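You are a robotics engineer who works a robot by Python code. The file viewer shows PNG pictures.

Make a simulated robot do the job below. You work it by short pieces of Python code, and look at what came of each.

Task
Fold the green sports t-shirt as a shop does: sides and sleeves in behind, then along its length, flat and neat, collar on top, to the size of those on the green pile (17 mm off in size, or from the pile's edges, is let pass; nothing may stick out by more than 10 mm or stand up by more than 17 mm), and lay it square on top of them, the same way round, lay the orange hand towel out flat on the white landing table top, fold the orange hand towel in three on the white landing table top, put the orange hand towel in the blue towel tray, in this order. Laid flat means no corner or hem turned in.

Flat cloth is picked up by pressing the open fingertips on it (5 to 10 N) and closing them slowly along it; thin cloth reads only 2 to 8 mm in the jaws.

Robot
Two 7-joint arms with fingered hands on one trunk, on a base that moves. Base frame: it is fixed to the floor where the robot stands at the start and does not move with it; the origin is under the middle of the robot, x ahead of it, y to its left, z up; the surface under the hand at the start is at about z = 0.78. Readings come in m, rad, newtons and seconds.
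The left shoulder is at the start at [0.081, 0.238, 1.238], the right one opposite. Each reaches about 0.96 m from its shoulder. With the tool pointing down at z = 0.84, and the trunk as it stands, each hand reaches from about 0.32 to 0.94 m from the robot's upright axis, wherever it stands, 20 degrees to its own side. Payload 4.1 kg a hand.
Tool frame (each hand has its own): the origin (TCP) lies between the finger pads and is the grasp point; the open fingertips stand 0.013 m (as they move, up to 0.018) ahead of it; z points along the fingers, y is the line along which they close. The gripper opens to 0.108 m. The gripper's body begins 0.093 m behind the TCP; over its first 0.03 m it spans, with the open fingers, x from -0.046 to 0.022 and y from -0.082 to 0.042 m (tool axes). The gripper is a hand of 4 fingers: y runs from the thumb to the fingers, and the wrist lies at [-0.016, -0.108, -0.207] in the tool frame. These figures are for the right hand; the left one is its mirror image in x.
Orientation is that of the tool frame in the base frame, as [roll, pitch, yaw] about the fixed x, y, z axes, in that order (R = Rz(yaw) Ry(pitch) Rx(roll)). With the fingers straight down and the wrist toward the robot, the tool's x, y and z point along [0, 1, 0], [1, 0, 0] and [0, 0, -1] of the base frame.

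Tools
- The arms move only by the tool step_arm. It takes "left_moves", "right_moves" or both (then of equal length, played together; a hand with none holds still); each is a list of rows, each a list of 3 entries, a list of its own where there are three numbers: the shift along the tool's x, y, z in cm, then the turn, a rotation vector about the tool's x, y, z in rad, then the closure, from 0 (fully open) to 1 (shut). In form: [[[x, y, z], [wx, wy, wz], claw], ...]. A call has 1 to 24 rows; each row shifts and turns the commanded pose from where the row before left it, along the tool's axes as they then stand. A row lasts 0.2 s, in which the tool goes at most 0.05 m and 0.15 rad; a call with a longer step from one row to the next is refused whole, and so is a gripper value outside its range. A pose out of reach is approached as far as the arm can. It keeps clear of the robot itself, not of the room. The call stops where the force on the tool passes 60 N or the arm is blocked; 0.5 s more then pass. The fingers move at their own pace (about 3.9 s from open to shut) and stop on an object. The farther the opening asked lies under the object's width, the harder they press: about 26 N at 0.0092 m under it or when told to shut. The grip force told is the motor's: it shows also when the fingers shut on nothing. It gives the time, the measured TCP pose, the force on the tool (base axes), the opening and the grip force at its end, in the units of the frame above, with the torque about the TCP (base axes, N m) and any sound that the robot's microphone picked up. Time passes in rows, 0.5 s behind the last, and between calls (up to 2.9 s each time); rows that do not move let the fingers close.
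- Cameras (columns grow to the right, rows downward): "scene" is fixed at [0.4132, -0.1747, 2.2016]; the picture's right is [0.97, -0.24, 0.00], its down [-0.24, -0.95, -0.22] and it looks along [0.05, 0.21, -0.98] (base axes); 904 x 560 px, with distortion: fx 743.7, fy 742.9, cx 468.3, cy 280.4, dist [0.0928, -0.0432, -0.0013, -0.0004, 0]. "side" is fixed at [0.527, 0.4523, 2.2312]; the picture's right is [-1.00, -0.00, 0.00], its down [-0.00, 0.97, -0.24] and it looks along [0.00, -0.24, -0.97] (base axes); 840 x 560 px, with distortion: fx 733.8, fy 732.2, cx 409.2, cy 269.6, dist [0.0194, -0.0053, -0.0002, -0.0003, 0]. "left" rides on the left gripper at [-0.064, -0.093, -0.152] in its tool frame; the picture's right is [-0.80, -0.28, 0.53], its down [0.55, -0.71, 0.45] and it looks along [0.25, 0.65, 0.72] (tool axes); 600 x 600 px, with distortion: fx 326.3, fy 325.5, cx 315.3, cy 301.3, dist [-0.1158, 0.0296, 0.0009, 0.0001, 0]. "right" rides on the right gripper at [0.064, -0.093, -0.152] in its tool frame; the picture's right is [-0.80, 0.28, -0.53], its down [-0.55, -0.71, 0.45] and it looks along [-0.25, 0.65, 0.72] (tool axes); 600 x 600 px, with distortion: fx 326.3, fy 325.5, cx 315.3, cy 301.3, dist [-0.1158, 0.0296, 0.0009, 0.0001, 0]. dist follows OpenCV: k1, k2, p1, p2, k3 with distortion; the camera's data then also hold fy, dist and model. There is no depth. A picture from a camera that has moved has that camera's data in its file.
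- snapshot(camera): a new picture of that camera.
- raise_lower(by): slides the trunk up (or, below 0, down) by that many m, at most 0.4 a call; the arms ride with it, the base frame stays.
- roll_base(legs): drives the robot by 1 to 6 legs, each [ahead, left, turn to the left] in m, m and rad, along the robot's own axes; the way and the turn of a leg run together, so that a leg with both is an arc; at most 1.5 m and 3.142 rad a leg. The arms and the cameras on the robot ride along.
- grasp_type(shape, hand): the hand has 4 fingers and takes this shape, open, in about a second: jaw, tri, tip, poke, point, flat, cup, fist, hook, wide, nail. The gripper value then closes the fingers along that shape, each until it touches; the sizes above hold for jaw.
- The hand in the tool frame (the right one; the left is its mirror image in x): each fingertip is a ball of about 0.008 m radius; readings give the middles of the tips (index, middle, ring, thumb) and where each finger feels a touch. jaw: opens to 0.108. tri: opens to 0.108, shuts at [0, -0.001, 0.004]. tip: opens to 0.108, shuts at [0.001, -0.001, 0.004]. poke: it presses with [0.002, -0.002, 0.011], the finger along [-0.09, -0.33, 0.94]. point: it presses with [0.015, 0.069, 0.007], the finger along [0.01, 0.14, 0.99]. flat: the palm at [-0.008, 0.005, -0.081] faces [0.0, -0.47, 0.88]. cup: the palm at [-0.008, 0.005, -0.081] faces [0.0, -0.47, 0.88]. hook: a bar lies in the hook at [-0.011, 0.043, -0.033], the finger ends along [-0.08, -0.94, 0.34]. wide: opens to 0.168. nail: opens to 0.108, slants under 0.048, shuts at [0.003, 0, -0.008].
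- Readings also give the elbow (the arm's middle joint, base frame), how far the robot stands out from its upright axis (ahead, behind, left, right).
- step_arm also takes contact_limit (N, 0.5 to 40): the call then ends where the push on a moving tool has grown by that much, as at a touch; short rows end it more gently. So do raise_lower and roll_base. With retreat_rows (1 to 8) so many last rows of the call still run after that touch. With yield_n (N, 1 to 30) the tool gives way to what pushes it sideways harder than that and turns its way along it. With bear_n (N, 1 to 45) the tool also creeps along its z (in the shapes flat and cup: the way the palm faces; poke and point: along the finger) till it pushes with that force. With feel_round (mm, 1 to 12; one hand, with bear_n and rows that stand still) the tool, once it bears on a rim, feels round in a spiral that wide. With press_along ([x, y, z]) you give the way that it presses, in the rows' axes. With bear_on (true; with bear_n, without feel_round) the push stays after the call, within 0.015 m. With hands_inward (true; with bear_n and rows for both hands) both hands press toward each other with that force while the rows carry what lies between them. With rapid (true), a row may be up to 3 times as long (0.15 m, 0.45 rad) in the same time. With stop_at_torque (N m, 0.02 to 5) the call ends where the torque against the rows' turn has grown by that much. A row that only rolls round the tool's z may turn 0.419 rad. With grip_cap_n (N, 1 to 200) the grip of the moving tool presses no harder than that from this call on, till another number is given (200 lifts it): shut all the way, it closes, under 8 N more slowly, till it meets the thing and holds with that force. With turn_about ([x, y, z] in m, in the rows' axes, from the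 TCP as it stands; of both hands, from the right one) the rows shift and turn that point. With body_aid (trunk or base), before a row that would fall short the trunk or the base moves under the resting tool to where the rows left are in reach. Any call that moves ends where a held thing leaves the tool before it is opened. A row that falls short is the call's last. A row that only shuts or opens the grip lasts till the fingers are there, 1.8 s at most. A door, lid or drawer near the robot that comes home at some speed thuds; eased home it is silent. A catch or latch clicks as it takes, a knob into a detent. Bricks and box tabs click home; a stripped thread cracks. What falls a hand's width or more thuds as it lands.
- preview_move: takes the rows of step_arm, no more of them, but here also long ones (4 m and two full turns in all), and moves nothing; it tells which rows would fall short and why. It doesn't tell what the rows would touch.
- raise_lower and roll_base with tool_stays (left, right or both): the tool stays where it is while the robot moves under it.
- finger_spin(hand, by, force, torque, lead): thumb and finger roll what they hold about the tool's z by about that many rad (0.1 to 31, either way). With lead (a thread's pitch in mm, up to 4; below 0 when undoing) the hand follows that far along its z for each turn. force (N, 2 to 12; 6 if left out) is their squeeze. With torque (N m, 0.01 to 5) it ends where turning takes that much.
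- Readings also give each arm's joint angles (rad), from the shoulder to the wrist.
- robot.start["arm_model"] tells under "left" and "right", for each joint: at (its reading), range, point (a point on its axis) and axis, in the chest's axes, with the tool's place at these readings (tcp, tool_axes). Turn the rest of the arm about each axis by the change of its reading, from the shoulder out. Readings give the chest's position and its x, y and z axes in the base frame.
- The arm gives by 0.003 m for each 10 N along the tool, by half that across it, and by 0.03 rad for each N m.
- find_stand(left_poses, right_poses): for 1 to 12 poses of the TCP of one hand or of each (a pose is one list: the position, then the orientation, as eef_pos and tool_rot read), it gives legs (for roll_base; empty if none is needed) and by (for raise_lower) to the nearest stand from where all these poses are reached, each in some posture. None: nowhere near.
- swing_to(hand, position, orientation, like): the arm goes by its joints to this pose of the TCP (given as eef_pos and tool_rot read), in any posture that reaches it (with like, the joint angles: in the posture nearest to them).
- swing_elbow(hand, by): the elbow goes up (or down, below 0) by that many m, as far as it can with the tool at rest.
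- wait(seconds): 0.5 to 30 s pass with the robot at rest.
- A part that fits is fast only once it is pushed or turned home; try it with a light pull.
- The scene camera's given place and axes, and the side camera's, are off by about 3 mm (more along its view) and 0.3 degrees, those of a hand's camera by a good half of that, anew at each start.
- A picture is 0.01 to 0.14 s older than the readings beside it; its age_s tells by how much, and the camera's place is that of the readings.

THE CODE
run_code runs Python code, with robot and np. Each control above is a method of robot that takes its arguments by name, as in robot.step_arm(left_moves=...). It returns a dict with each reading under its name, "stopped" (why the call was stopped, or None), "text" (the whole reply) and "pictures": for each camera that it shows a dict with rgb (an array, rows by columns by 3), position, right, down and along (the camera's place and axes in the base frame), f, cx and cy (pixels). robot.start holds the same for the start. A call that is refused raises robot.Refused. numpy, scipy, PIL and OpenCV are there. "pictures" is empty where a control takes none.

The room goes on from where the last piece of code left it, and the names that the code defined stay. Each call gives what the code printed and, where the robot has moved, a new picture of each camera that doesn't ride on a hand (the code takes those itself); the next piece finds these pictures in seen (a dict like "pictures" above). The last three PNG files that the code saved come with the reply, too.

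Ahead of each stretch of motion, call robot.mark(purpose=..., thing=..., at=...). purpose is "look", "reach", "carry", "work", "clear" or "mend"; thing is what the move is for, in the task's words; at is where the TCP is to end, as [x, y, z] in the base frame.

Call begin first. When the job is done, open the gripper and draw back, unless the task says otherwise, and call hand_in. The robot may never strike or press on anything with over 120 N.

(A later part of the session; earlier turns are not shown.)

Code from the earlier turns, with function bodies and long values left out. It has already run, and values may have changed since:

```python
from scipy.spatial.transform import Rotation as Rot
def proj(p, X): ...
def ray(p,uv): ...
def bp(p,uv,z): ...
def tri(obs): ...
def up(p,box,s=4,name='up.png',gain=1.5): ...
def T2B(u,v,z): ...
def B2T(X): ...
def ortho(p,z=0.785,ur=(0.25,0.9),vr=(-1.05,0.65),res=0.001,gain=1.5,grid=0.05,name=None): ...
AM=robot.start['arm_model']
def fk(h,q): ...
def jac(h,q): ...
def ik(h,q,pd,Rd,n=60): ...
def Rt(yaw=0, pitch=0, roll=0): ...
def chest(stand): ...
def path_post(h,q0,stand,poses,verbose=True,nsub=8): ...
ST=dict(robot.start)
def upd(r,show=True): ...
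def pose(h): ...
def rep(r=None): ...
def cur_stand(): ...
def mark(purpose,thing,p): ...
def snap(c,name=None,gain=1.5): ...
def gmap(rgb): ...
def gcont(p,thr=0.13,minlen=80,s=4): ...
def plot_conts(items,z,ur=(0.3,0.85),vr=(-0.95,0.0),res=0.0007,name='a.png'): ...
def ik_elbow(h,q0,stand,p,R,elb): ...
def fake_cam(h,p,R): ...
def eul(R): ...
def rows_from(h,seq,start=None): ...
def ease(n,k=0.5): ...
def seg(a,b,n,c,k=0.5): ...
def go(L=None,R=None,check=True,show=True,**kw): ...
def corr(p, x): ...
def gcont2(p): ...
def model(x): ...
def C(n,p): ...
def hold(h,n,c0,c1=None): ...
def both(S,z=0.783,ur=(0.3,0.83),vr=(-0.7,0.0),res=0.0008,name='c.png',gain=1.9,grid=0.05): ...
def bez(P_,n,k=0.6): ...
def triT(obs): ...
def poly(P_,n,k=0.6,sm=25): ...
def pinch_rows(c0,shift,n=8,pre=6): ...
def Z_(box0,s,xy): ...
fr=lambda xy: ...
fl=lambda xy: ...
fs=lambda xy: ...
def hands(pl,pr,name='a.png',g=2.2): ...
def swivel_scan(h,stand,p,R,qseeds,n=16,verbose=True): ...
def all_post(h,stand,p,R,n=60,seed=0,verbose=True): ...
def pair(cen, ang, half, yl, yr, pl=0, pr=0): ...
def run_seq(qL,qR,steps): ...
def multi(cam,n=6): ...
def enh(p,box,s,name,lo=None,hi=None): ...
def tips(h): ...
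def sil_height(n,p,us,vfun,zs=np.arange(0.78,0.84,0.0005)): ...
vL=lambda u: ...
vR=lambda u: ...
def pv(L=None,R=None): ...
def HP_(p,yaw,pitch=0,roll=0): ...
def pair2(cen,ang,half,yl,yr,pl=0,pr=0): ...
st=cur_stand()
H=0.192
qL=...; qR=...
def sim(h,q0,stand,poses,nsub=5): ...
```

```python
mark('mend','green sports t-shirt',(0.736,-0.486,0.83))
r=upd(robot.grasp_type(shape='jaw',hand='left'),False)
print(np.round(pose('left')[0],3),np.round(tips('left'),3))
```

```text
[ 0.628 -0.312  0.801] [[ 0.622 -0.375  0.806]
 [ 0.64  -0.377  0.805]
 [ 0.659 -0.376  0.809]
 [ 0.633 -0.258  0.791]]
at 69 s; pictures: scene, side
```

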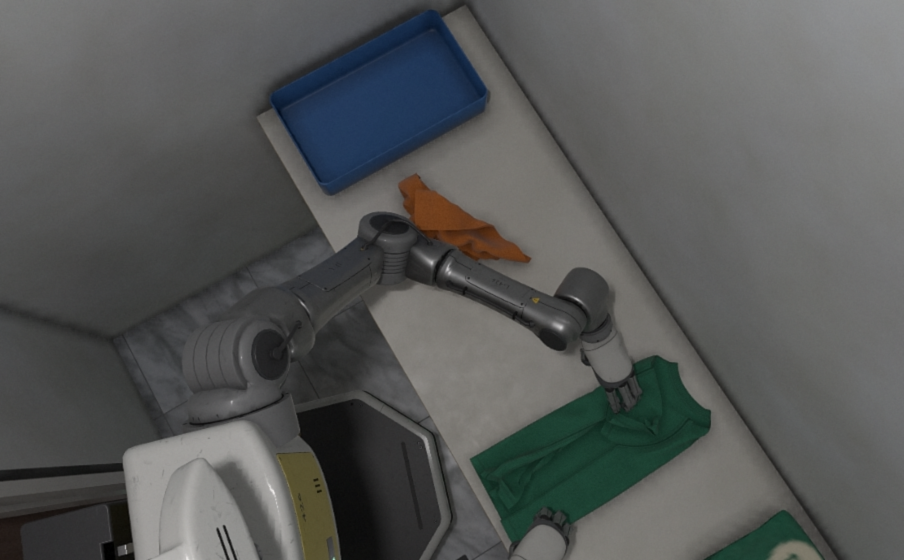

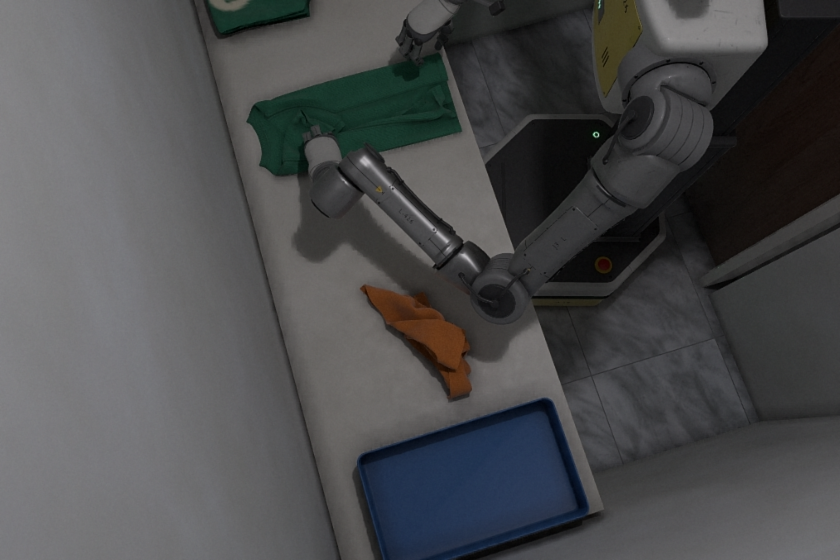

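```python
print(ST['left_wrist_force'])
(pL,RL),(pR,RR)=pose('left'),pose('right')
tL=np.array((0.737,-0.487,0.832)); tR=np.array((0.350,-0.487,0.815))
mark('mend','green sports t-shirt',tL)
N=16
pp=poly([pL,pL+[0,0,0.045],(0.70,-0.43,0.86),tL],N,k=0.6,sm=30)
Rs=[x[1] for x in seg((pL,RL),(tL,Rt(-85,-3)),N,0)]
r=go(L=[(p,R,0.0 if i<2 else 0.75) for i,(p,R) in enumerate(zip(pp,Rs))],R=seg((pR,RR),(tR,Rt(-50)),N,0.63))
pl=snap('left',None,2);pr=snap('right',None,2);hands(pl,pr)
up(pr,(200,260,420,480),5,'b.png',gain=2.8)
up(pl,(240,280,440,480),5,'c.png',gain=2.8)
```

```text
[-1.8, -0.7, -1.2]
left p [ 0.7363 -0.4879  0.8324] yaw -85.0 z [-0.01  0.05 -1.  ] F [-0.7 -2.3  1. ] w 0.028 gf 0.0 elb [ 0.48 -0.17  1.08] q [ 1.08  0.18 -0.73  0.85  1.16 -1.1  -0.6 ]
right p [ 0.3493 -0.4866  0.8148] yaw -49.8 z [-0.    0.01 -1.  ] F [ 1.6 -0.4 -0.8] w 0.0385 gf 0.0 elb [ 0.03 -0.59  0.86] q [ 0.09  0.27 -0.97  2.24 -0.47 -2.01  1.36]
t 72.8 base [-0.001 -0.251] hd -17.0 chest z 1.2347 out [0.83, 0.29, 0.31, 0.4]
{"left joints allow a turn about the tool's z of": [0.175, -1.92], "right joints allow a turn about the tool's z of": [0.349, -6.283]}
at 73 s; pictures: scene, side, a.png, b.png, c.png
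```

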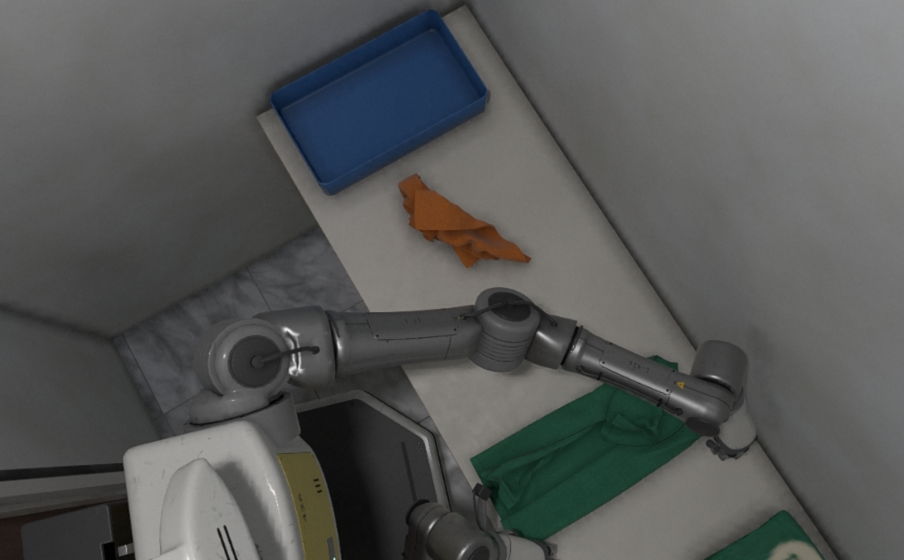

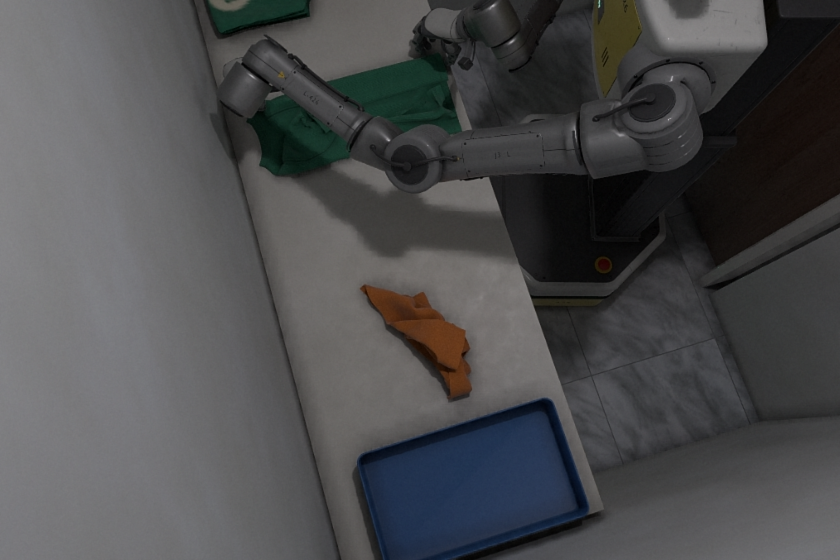

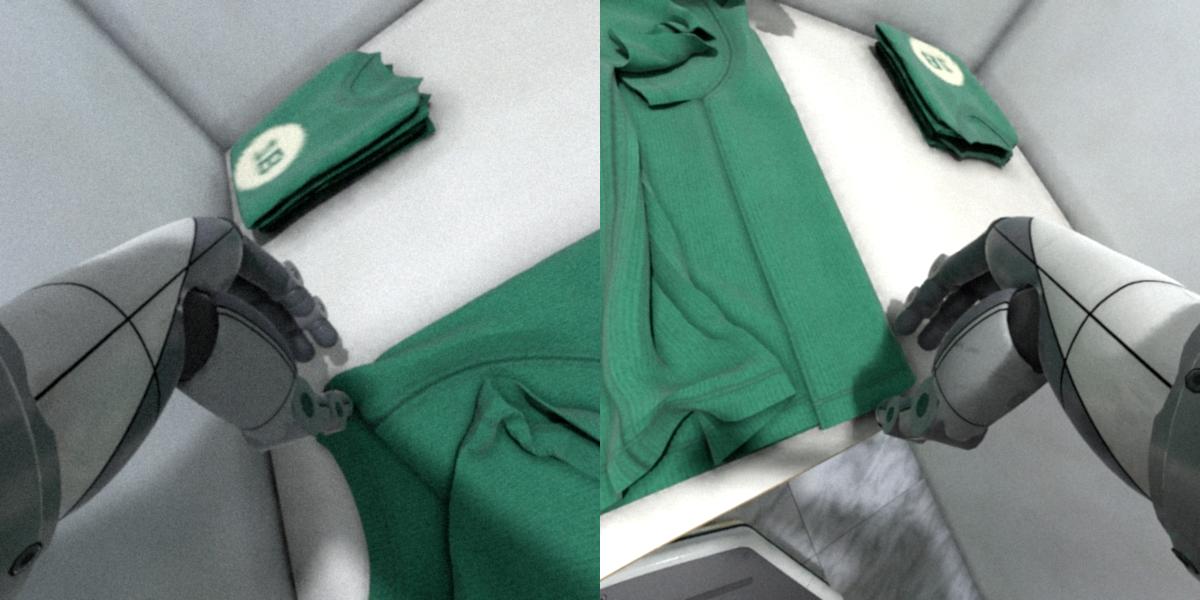

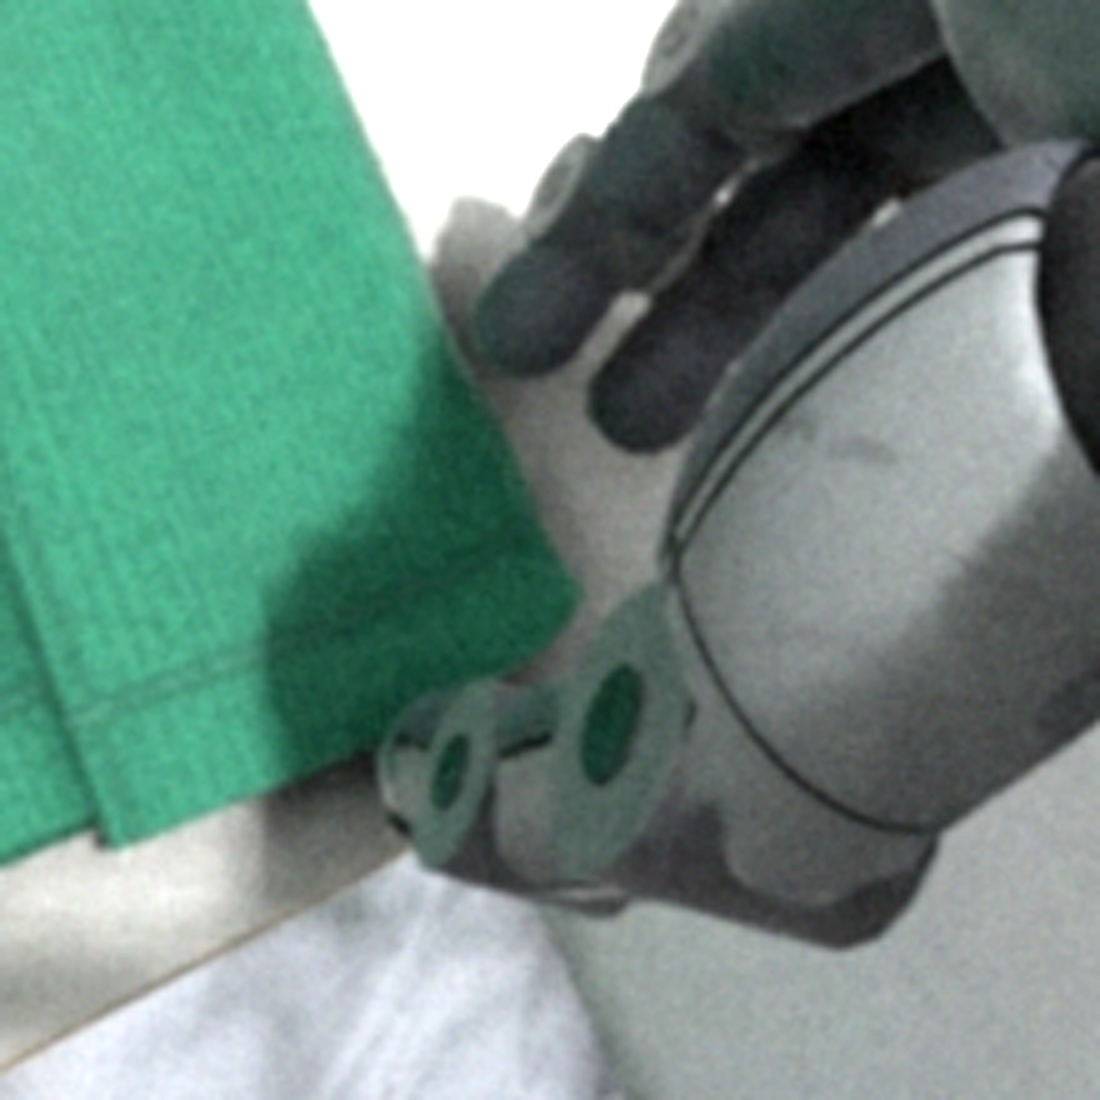

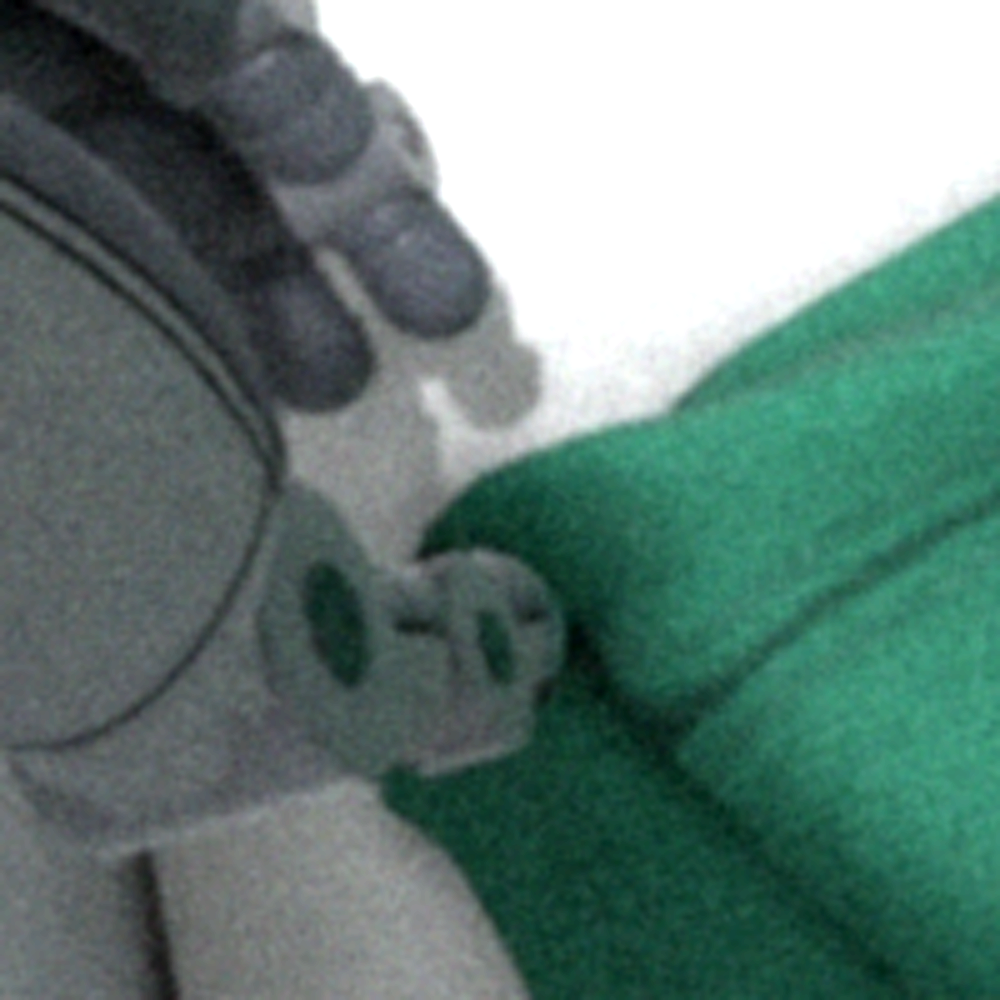

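```python
mL=multi('left');mR=multi('right'); PL2,PR2=mL,mR
f=lambda xy:Z_((200,260),5,xy)
print('hem corner',B2T(bp(C('right',mR),[f((580,605)),f((105,850)),f((440,300))],0.786)).round(4))
f=lambda xy:Z_((240,280),5,xy)
for z in(0.79,0.80): print('horn',z,B2T(bp(C('left',mL),[f((425,545)),f((560,445)),f((680,410)),f((680,745))],z)).round(4))
up(mL,(215,35,455,250),5,'a.png',gain=2.6)
up(mR,(260,10,440,180),6,'b.png',gain=2.6)
```

```text
hem corner [[ 0.3397 -0.5064  0.786 ]
 [ 0.3369 -0.4346  0.786 ]
 [ 0.3862 -0.5063  0.786 ]]
horn 0.79 [[ 0.7558 -0.493   0.79  ]
 [ 0.7326 -0.4976  0.79  ]
 [ 0.7154 -0.4946  0.79  ]
 [ 0.7304 -0.4553  0.79  ]]
horn 0.8 [[ 0.7512 -0.4887  0.8   ]
 [ 0.7292 -0.4931  0.8   ]
 [ 0.7129 -0.4902  0.8   ]
 [ 0.7271 -0.4529  0.8   ]]
at 73 s; pictures: a.png, b.png
```

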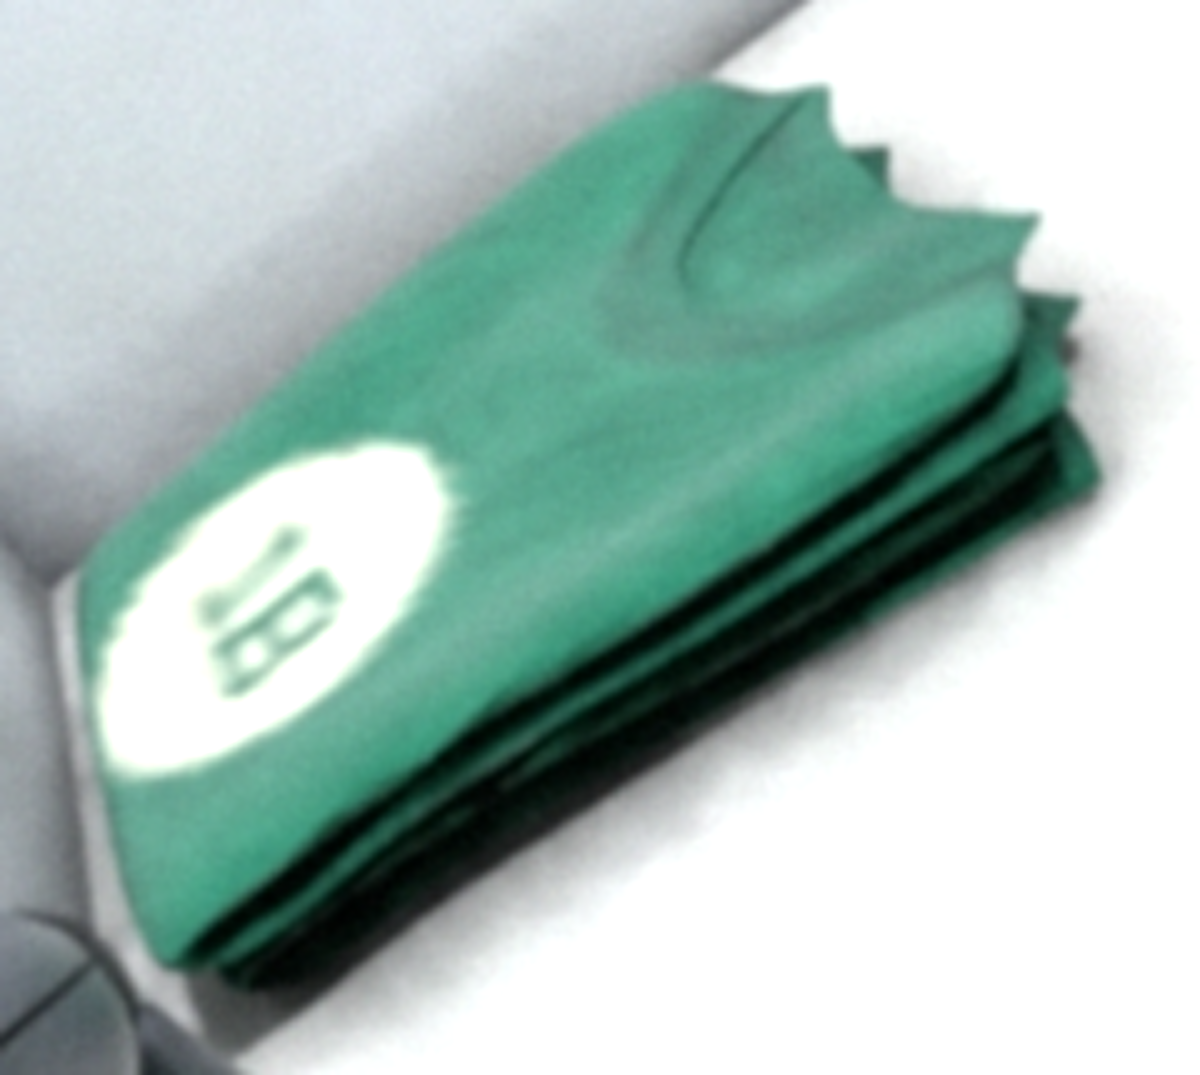

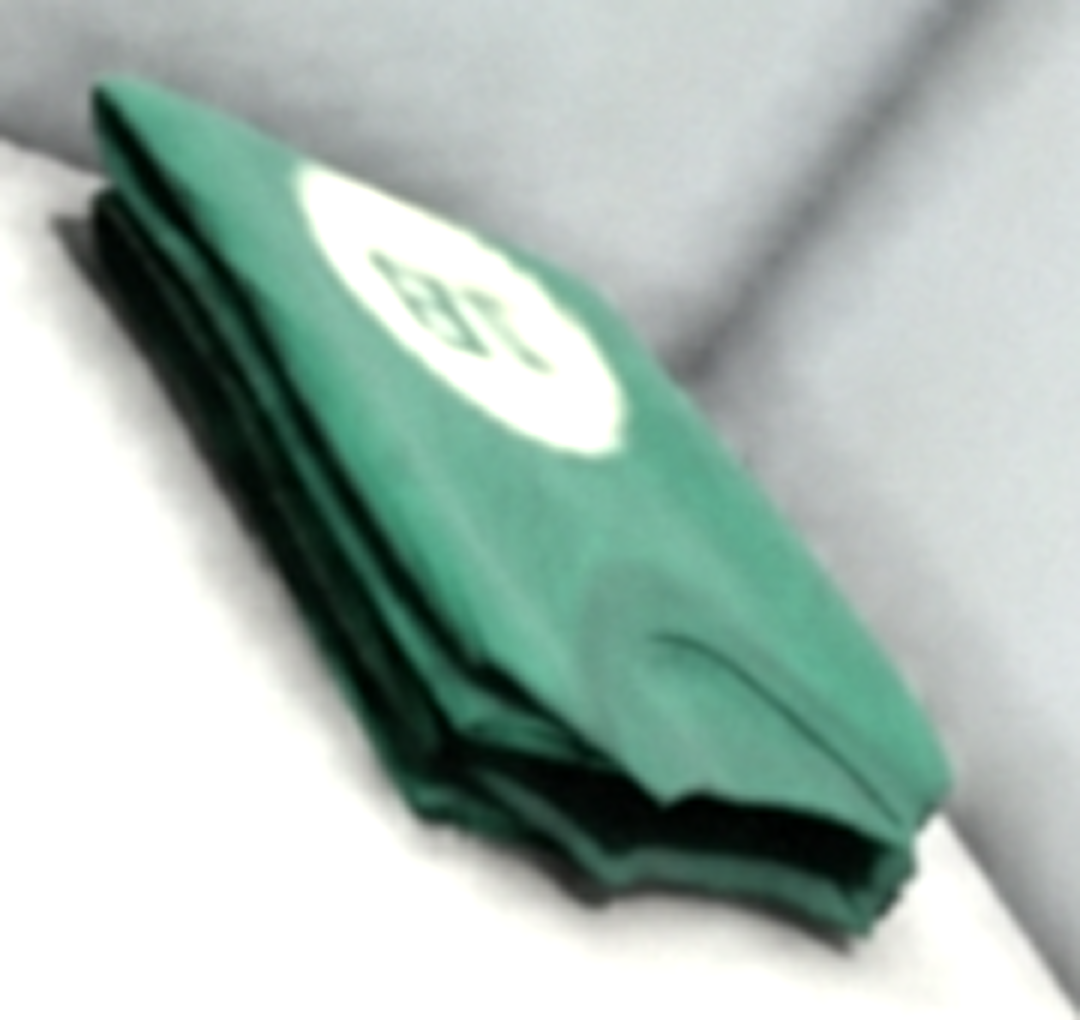

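```python
fl=lambda xy:Z_((215,35),5,xy); fr=lambda xy:Z_((260,10),6,xy)
for nm,a,b in[('neck L',(1038,217),(665,803)),('neck R',(828,88),(910,845)),('far-left',(175,962),(98,88)),('hem corner top',(1062,400),(455,730)),('bottom corner',(1100,480),(415,810)),('logo',(275,620),(462,310)),('lower neck L',(1080,298),(605,885)),('lower neck R',(888,148),(865,935))]:
    print(nm,triT([('left',mL,fl(a)),('right',mR,fr(b))]))
(pL,RL),(pR,RR)=pose('left'),pose('right')
tL=np.array((0.733,-0.486,0.7965)); tR=np.array((0.3535,-0.4905,0.799))
mark('mend','green sports t-shirt',tL)
r=go(L=seg((pL,RL),(tL,RL),5,0.75,k=0.9),R=seg((pR,RR),(tR,RR),5,0.63,k=0.9),show=False)
r=upd(robot.step_arm(right_moves=hold('right',5,0.63),bear_n=6))
pl=snap('left',None,2);pr=snap('right',None,2);hands(pl,pr)
print(np.round(tips('left'),4),np.round(tips('right'),4))
```

```text
neck L (array([ 0.5677, -0.7136,  0.8086]), [array([-0. , -0.1]), array([-0.1,  0. ])])
neck R (array([ 0.5716, -0.8094,  0.8099]), [array([-0.2, -0.6]), array([-0.4,  0.2])])
far-left (array([ 0.7764, -0.6655,  0.8135]), [array([-0.3, -0.5]), array([-0.3,  0.2])])
hem corner top (array([ 0.5872, -0.6706,  0.8011]), [array([0.2, 0.5]), array([ 0.3, -0.2])])
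bottom corner (array([ 0.5848, -0.6719,  0.7821]), [array([-0.2, -0.5]), array([-0.4,  0.2])])
logo (array([ 0.7357, -0.7542,  0.814 ]), [array([-1. , -1.8]), array([-1.3,  0.8])])
lower neck L (array([ 0.565 , -0.7129,  0.7885]), [array([0.3, 0.7]), array([ 0.5, -0.3])])
lower neck R (array([ 0.5637, -0.8111,  0.7885]), [array([0., 0.]), array([ 0., -0.])])
left p [ 0.7329 -0.485   0.7969] yaw -85.0 z [-0.01  0.05 -1.  ] F [-2.3 -1.3 -0.4] w 0.028 gf 0.2 elb [ 0.47 -0.18  1.07] q [ 1.06  0.15 -0.74  0.76  1.17 -1.04 -0.67]
right p [ 0.3539 -0.4905  0.7932] yaw -49.8 z [ 0.    0.01 -1.  ] F [ 0.8 -1.   7. ] w 0.0392 gf 0.0 elb [ 0.   -0.56  0.86] q [-0.    0.21 -0.89  2.17 -0.54 -1.88  1.28]
t 76.0 base [-0.001 -0.251] hd -17.0 chest z 1.2353 out [0.83, 0.29, 0.31, 0.37]
{'left_mean force': [-1.7, -1.98, -0.28], 'right_mean force': [1.03, -0.52, 2.1], 'right_touch': [None, [-0.0144, 0.0261, 0.013], None, [0.0006, -0.0321, 0.013]], "right joints allow a turn about the tool's z of": [0.524, -6.283]}
[[ 0.726  -0.5063  0.7911]
 [ 0.7451 -0.505   0.7918]
 [ 0.7619 -0.5046  0.796 ]
 [ 0.733  -0.4632  0.7946]] [[ 0.3786 -0.506   0.7891]
 [ 0.3643 -0.5176  0.7885]
 [ 0.3508 -0.5296  0.7934]
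 [ 0.3342 -0.4698  0.7903]]
at 76 s; pictures: scene, side, a.png
```

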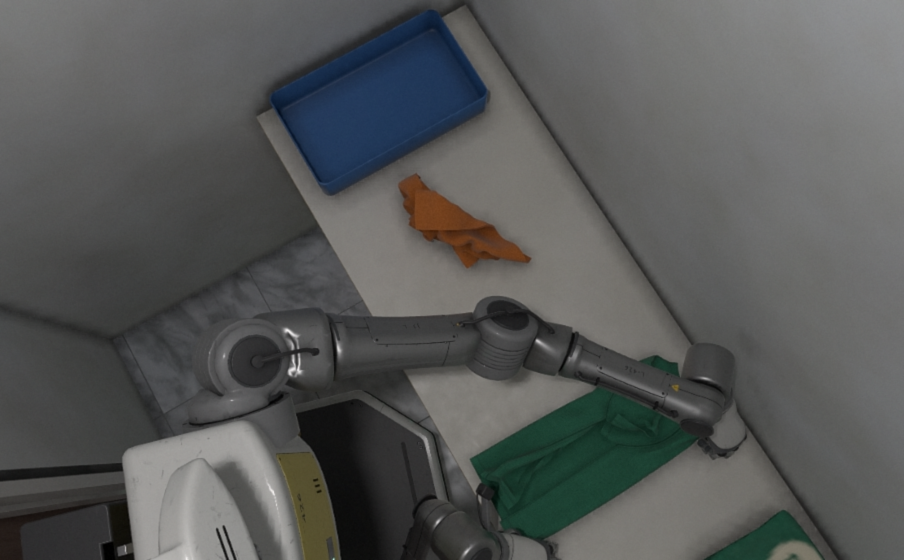

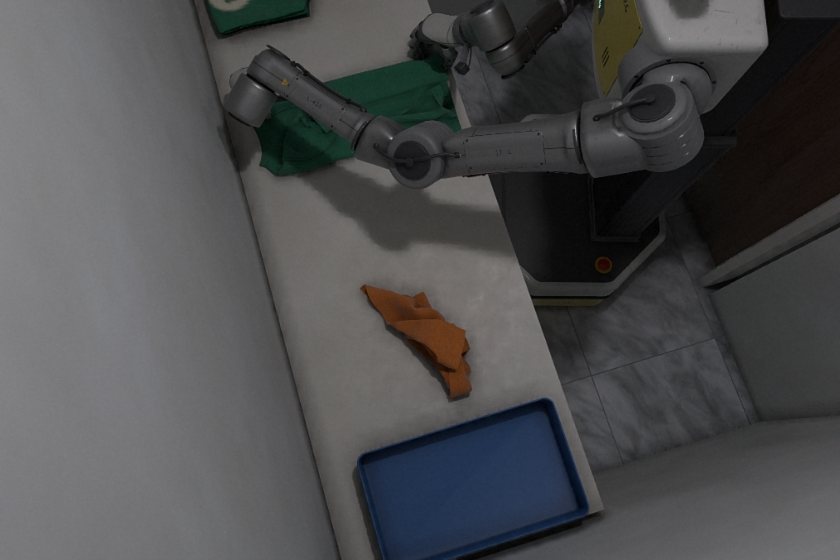

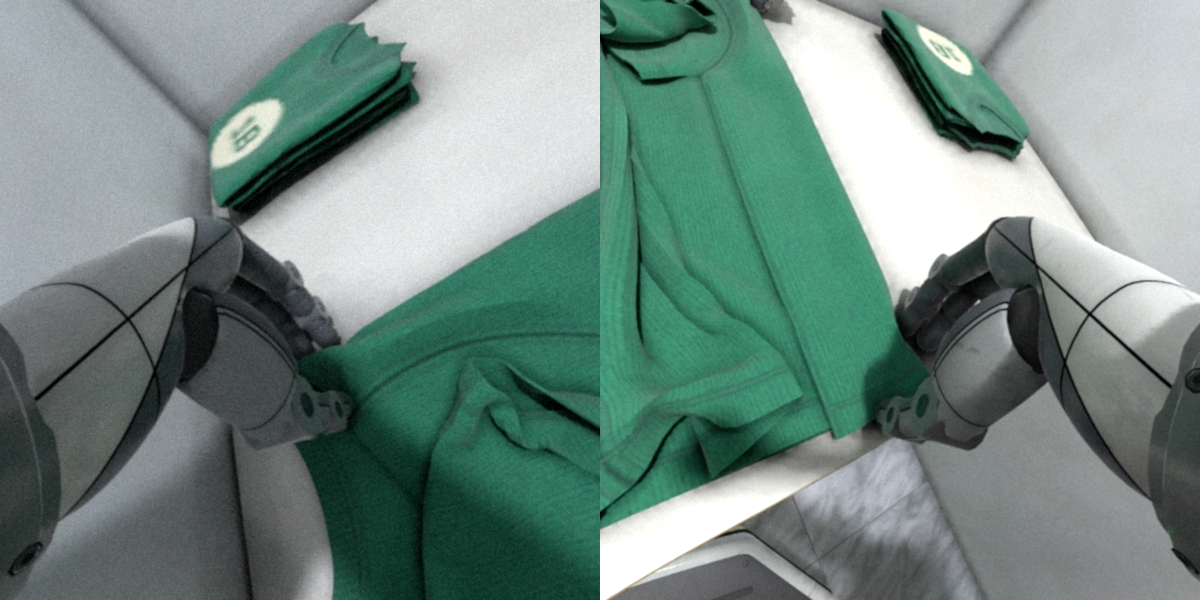

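```python
r=upd(robot.step_arm(right_moves=hold('right',9,0.63,1.0)+hold('right',1,1.0),bear_n=6),False)
r=upd(robot.step_arm(left_moves=hold('left',6,0.75,1.0)+hold('left',2,1.0)))
pl=snap('left',None,2);pr=snap('right',None,2);hands(pl,pr)
print(ST['left_fingertips'],ST['right_fingertips'])
up(pr,(200,260,420,480),5,'b.png',gain=2.8)
up(pl,(240,280,440,480),5,'c.png',gain=2.8)
```

```text
left p [ 0.733 -0.485  0.797] yaw -85.0 z [-0.01  0.05 -1.  ] F [-2.7 -1.7 -0.7] w 0.0066 gf 26.1 elb [ 0.47 -0.18  1.07] q [ 1.06  0.15 -0.74  0.76  1.17 -1.04 -0.67]
right p [ 0.3549 -0.4905  0.7923] yaw -49.8 z [ 0.01  0.   -1.  ] F [ 1.4 -1.6  7.9] w 0.008 gf 25.8 elb [ 0.   -0.56  0.86] q [-0.    0.21 -0.89  2.16 -0.54 -1.87  1.28]
t 81.9 base [-0.001 -0.251] hd -17.0 chest z 1.2352 out [0.83, 0.29, 0.31, 0.37]
{'left_mean force': [-2.19, -2.28, -0.67], 'right_mean force': [2.0, -0.85, 7.73], 'right_touch': [[0.0097, 0.0122, 0.0132], [-0.0144, 0.0101, 0.0118], None, None], "left joints allow a turn about the tool's z of": [0.0, -1.92]}
[[-0.0095, 0.0104, 0.0042], [0.0093, 0.0115, 0.0036], [0.0279, 0.007, 0.0016], [-0.0017, -0.0063, 0.0017]] [[0.0084, 0.012, 0.0044], [-0.0103, 0.0114, 0.0032], [-0.0285, 0.0086, -0.0006], [0.0013, -0.0048, 0.0012]]
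at 82 s; pictures: scene, side, a.png, b.png, c.png
```

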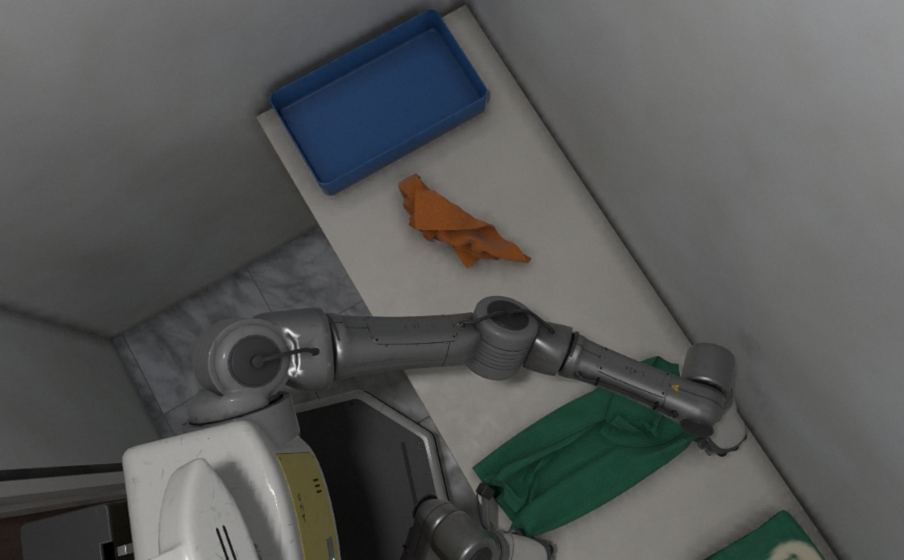

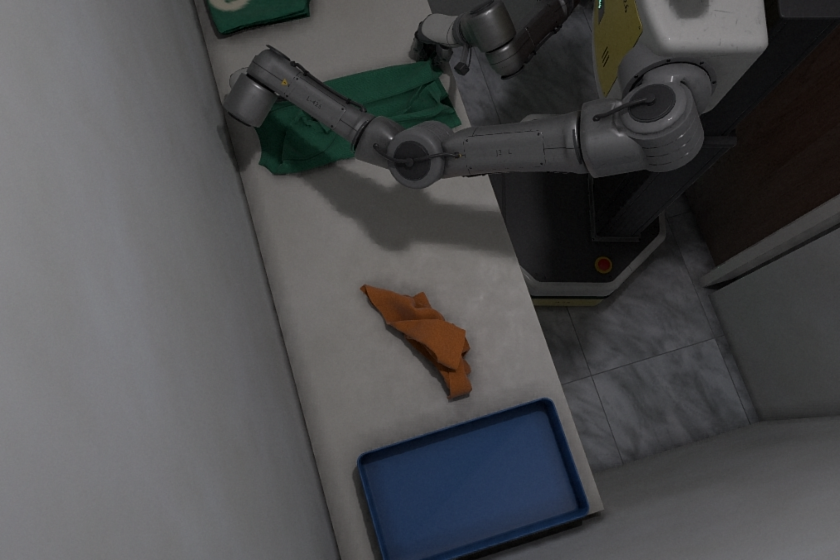

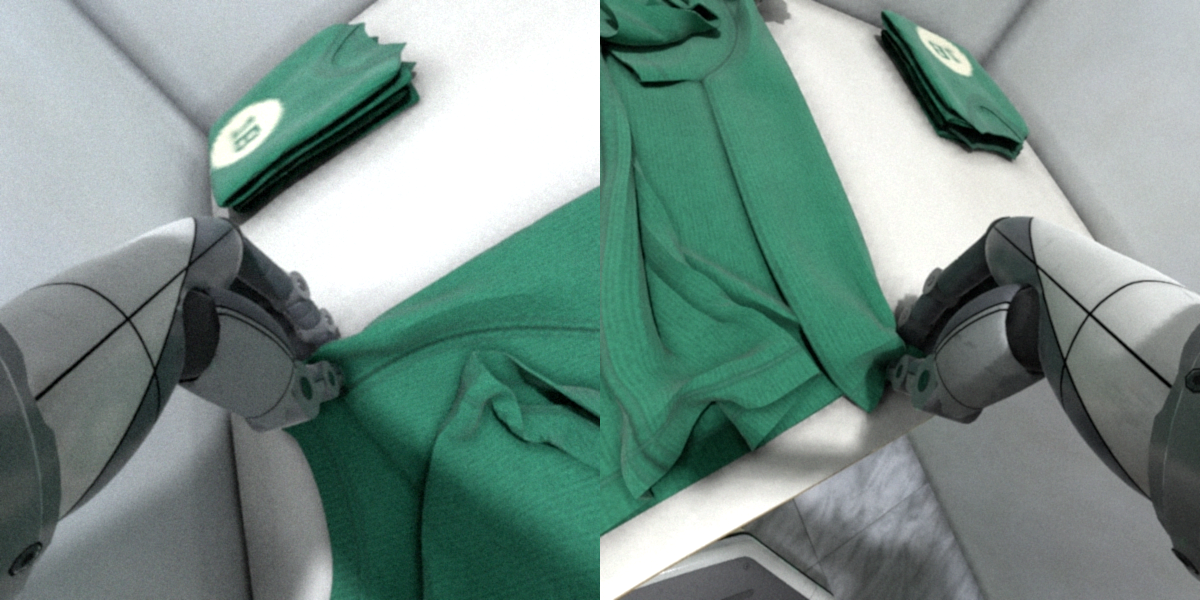

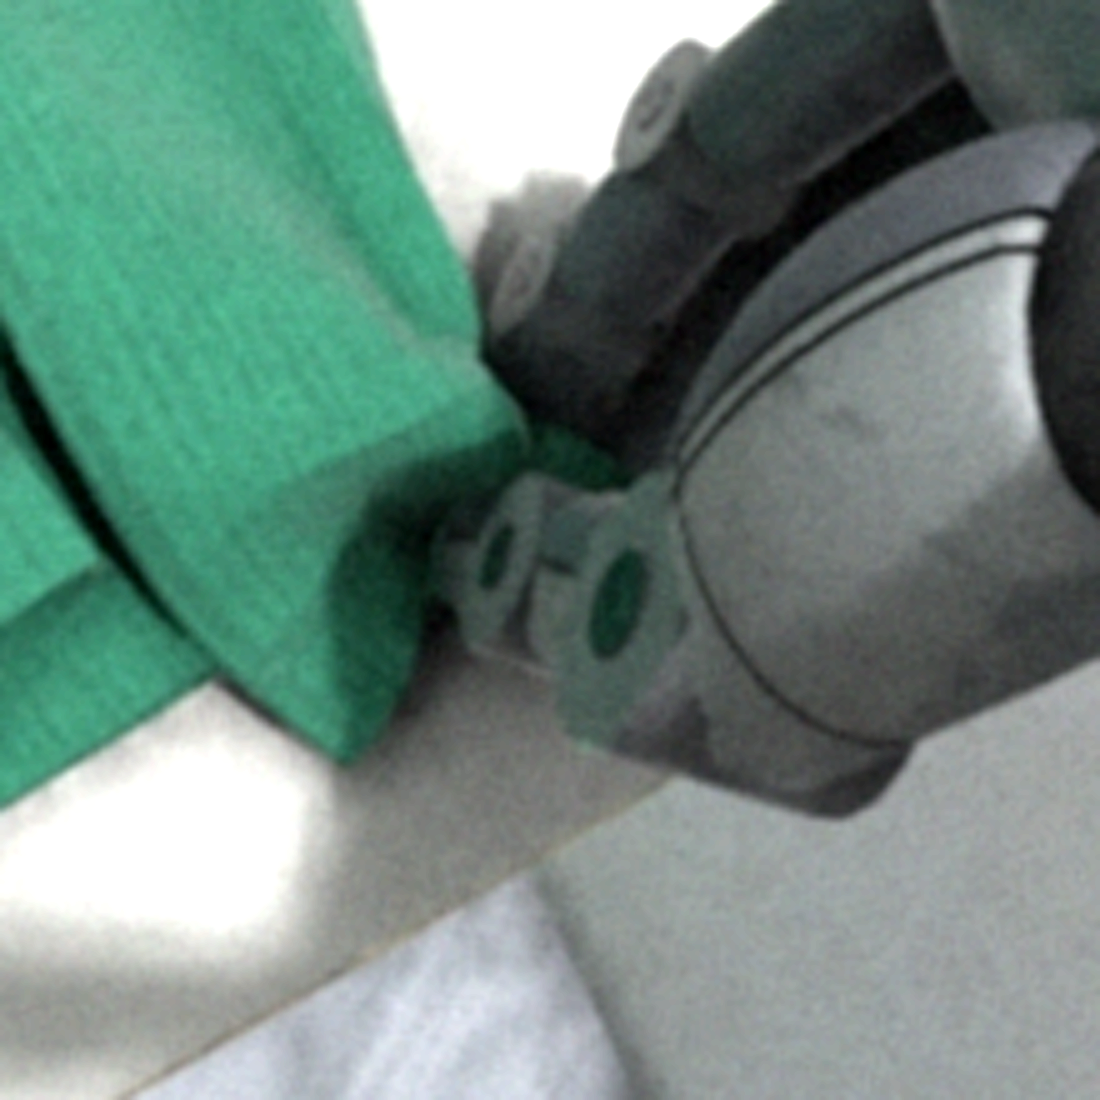

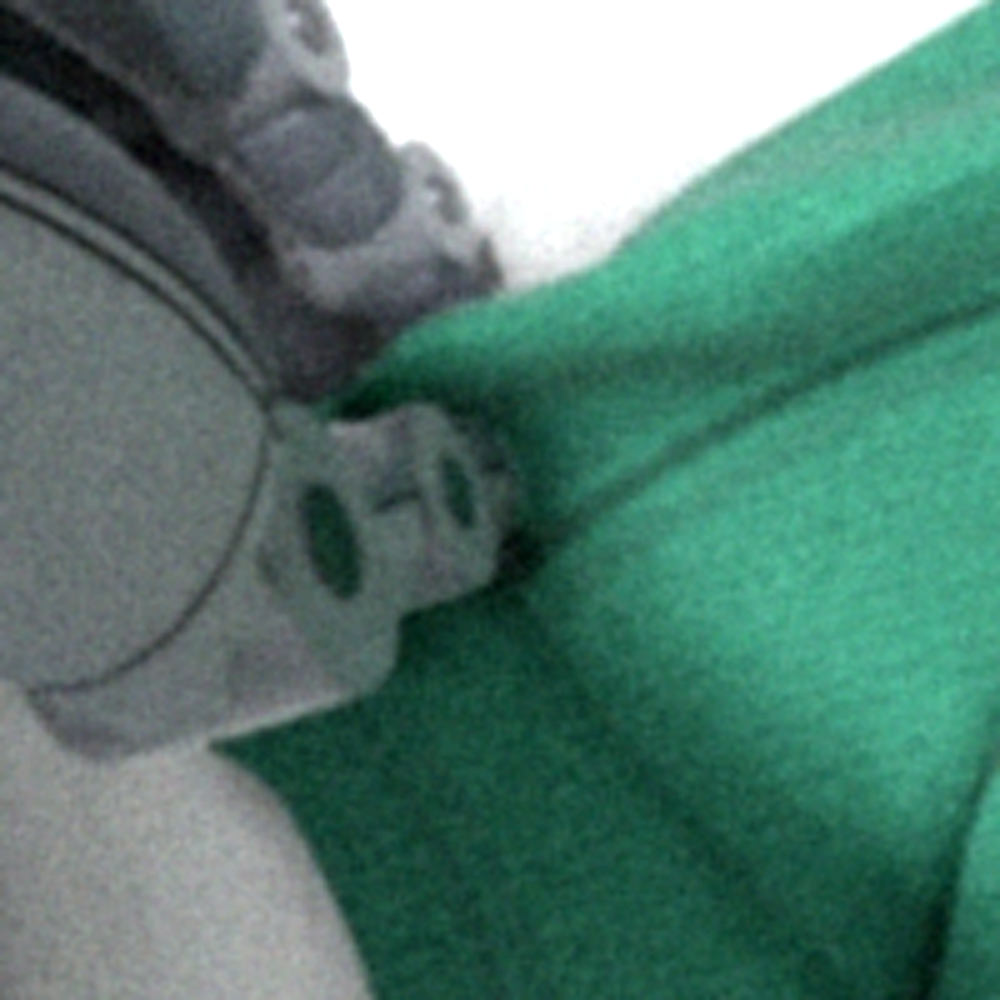

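```python
(pL,RL),(pR,RR)=pose('left'),pose('right')
cen0=(pL+pR)/2; H=np.linalg.norm((pL-pR)[:2])/2; a0=np.degrees(np.arctan2(*(pL-pR)[[1,0]])); print(cen0,H,a0)
N=20; e=ease(N,0.7)
cen=poly([cen0,cen0+[0.005,0.008,0.06],(0.60,-0.455,0.96),(0.64,-0.44,1.03)],N,k=0.7,sm=30)
ang=a0+(73-a0)*np.clip((e-0.05)/0.95,0,1)
L=[];R=[]
for c_,a,s in zip(cen,ang,e):
    d=np.array([np.cos(np.radians(a)),np.sin(np.radians(a)),0]); h=H+0.002*s; da=a-a0
    L.append((c_+h*d+[0,0,(pL[2]-cen0[2])*(1-s)],Rt(-85+da*0.85,-3*(1-s)),1)); R.append((c_-h*d+[0,0,(pR[2]-cen0[2])*(1-s)],Rt(-50+da*0.97),1))
print(max(p[0][0] for p in L))
mark('mend','green sports t-shirt',L[-1][0])
r=go(L=L,R=R)
```

```text
[ 0.54396675 -0.48778458  0.79465   ] 0.18903794592620815 0.8381009363404434
0.73633801721818
left p [ 0.6962 -0.2574  1.0299] yaw -24.0 z [ 0. -0. -1.] F [-2.4 -1.2 -1.6] w 0.0049 gf 25.8 elb [0.46 0.03 1.03] q [ 0.75  0.6  -0.45  2.02  0.58 -1.76  0.72]
right p [ 0.5851 -0.6223  1.0258] yaw 19.7 z [-0.   -0.01 -1.  ] F [ 1.3  0.4 -1.8] w 0.0032 gf 25.9 elb [ 0.23 -0.73  1.02] q [ 0.73  0.54 -0.28  1.95  0.85 -1.69  0.16]
t 87.1 base [-0.001 -0.251] hd -17.0 chest z 1.2355 out [0.73, 0.29, 0.49, 0.47]
{"left joints allow a turn about the tool's z of": [3.84, -0.524], "right joints allow a turn about the tool's z of": [1.047, -3.316]}
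at 87 s; pictures: scene, side
```

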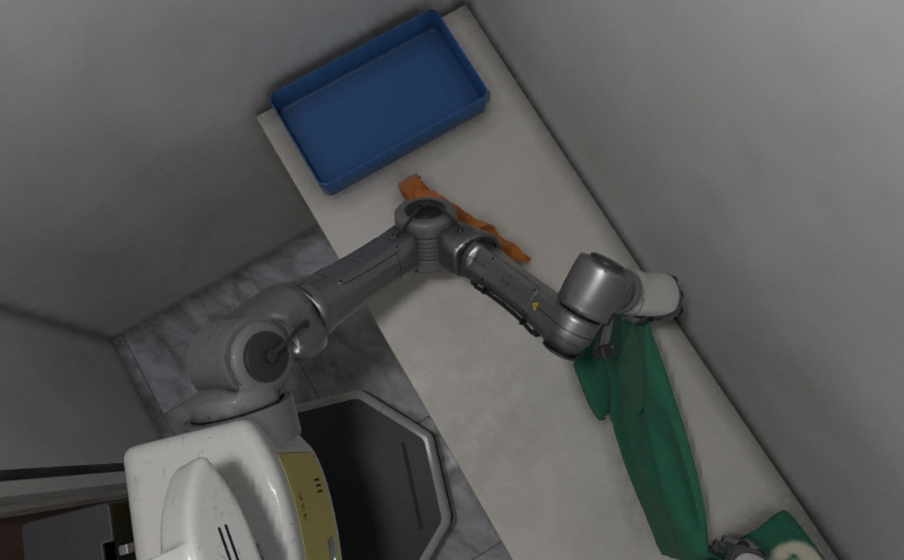

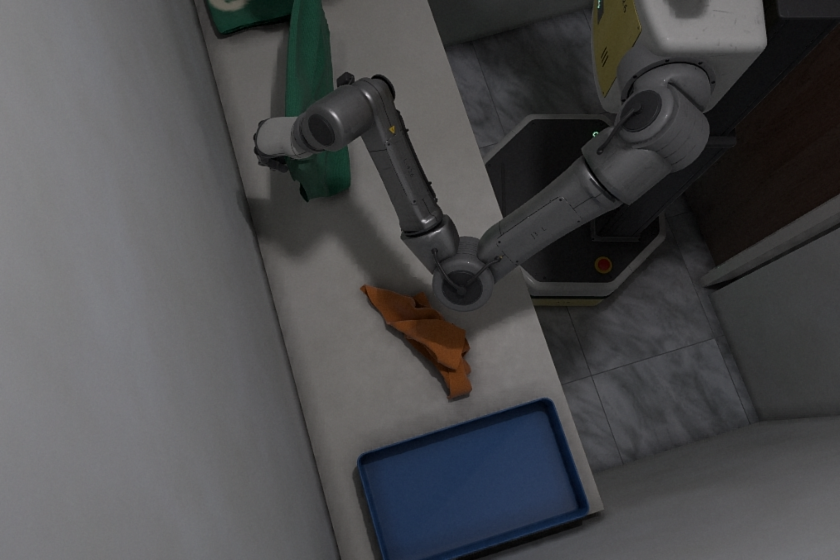

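```python
def base_to(u,v,hd,**kw):
    s=cur_stand(); d=Rot.from_euler('z',-np.radians(s[2])).apply([u-s[0],v-s[1],0]); th=np.radians(hd-s[2])
    # leg as an arc: body-frame way that ends at the wanted place
    if abs(th)>1e-3:
        A=np.array([[np.sin(th),-(1-np.cos(th))],[1-np.cos(th),np.sin(th)]])/th; w=np.linalg.solve(A,d[:2])
    else: w=d[:2]
    return upd(robot.roll_base(legs=[[float(w[0]),float(w[1]),float(th)]],**kw))
mark('mend','green sports t-shirt',pose('left')[0]+[0,0,0.15])
r=upd(robot.raise_lower(by=0.15),False)
mark('mend','green sports t-shirt',(0.628,-0.10,1.18))
r=base_to(-0.04,-0.295,0)
pl=snap('left',None,2);pr=snap('right',None,2);hands(pl,pr,g=1.9)
```

```text
left p [ 0.6284 -0.0927  1.1793] yaw -6.7 z [-0.  0. -1.] F [-1.1 -1.6 -1.8] w 0.0049 gf 26.0 elb [0.32 0.12 1.18] q [ 0.75  0.59 -0.44  2.02  0.58 -1.76  0.72]
right p [ 0.6306 -0.4738  1.1756] yaw 37.0 z [-0.   -0.01 -1.  ] F [0.9 0.1 0. ] w 0.0032 gf 26.2 elb [ 0.32 -0.68  1.17] q [ 0.73  0.54 -0.28  1.95  0.84 -1.69  0.16]
t 91.7 base [-0.037 -0.291] hd 0.4 chest z 1.3848 out [0.73, 0.29, 0.49, 0.47]
at 92 s; pictures: scene, side, a.png
```

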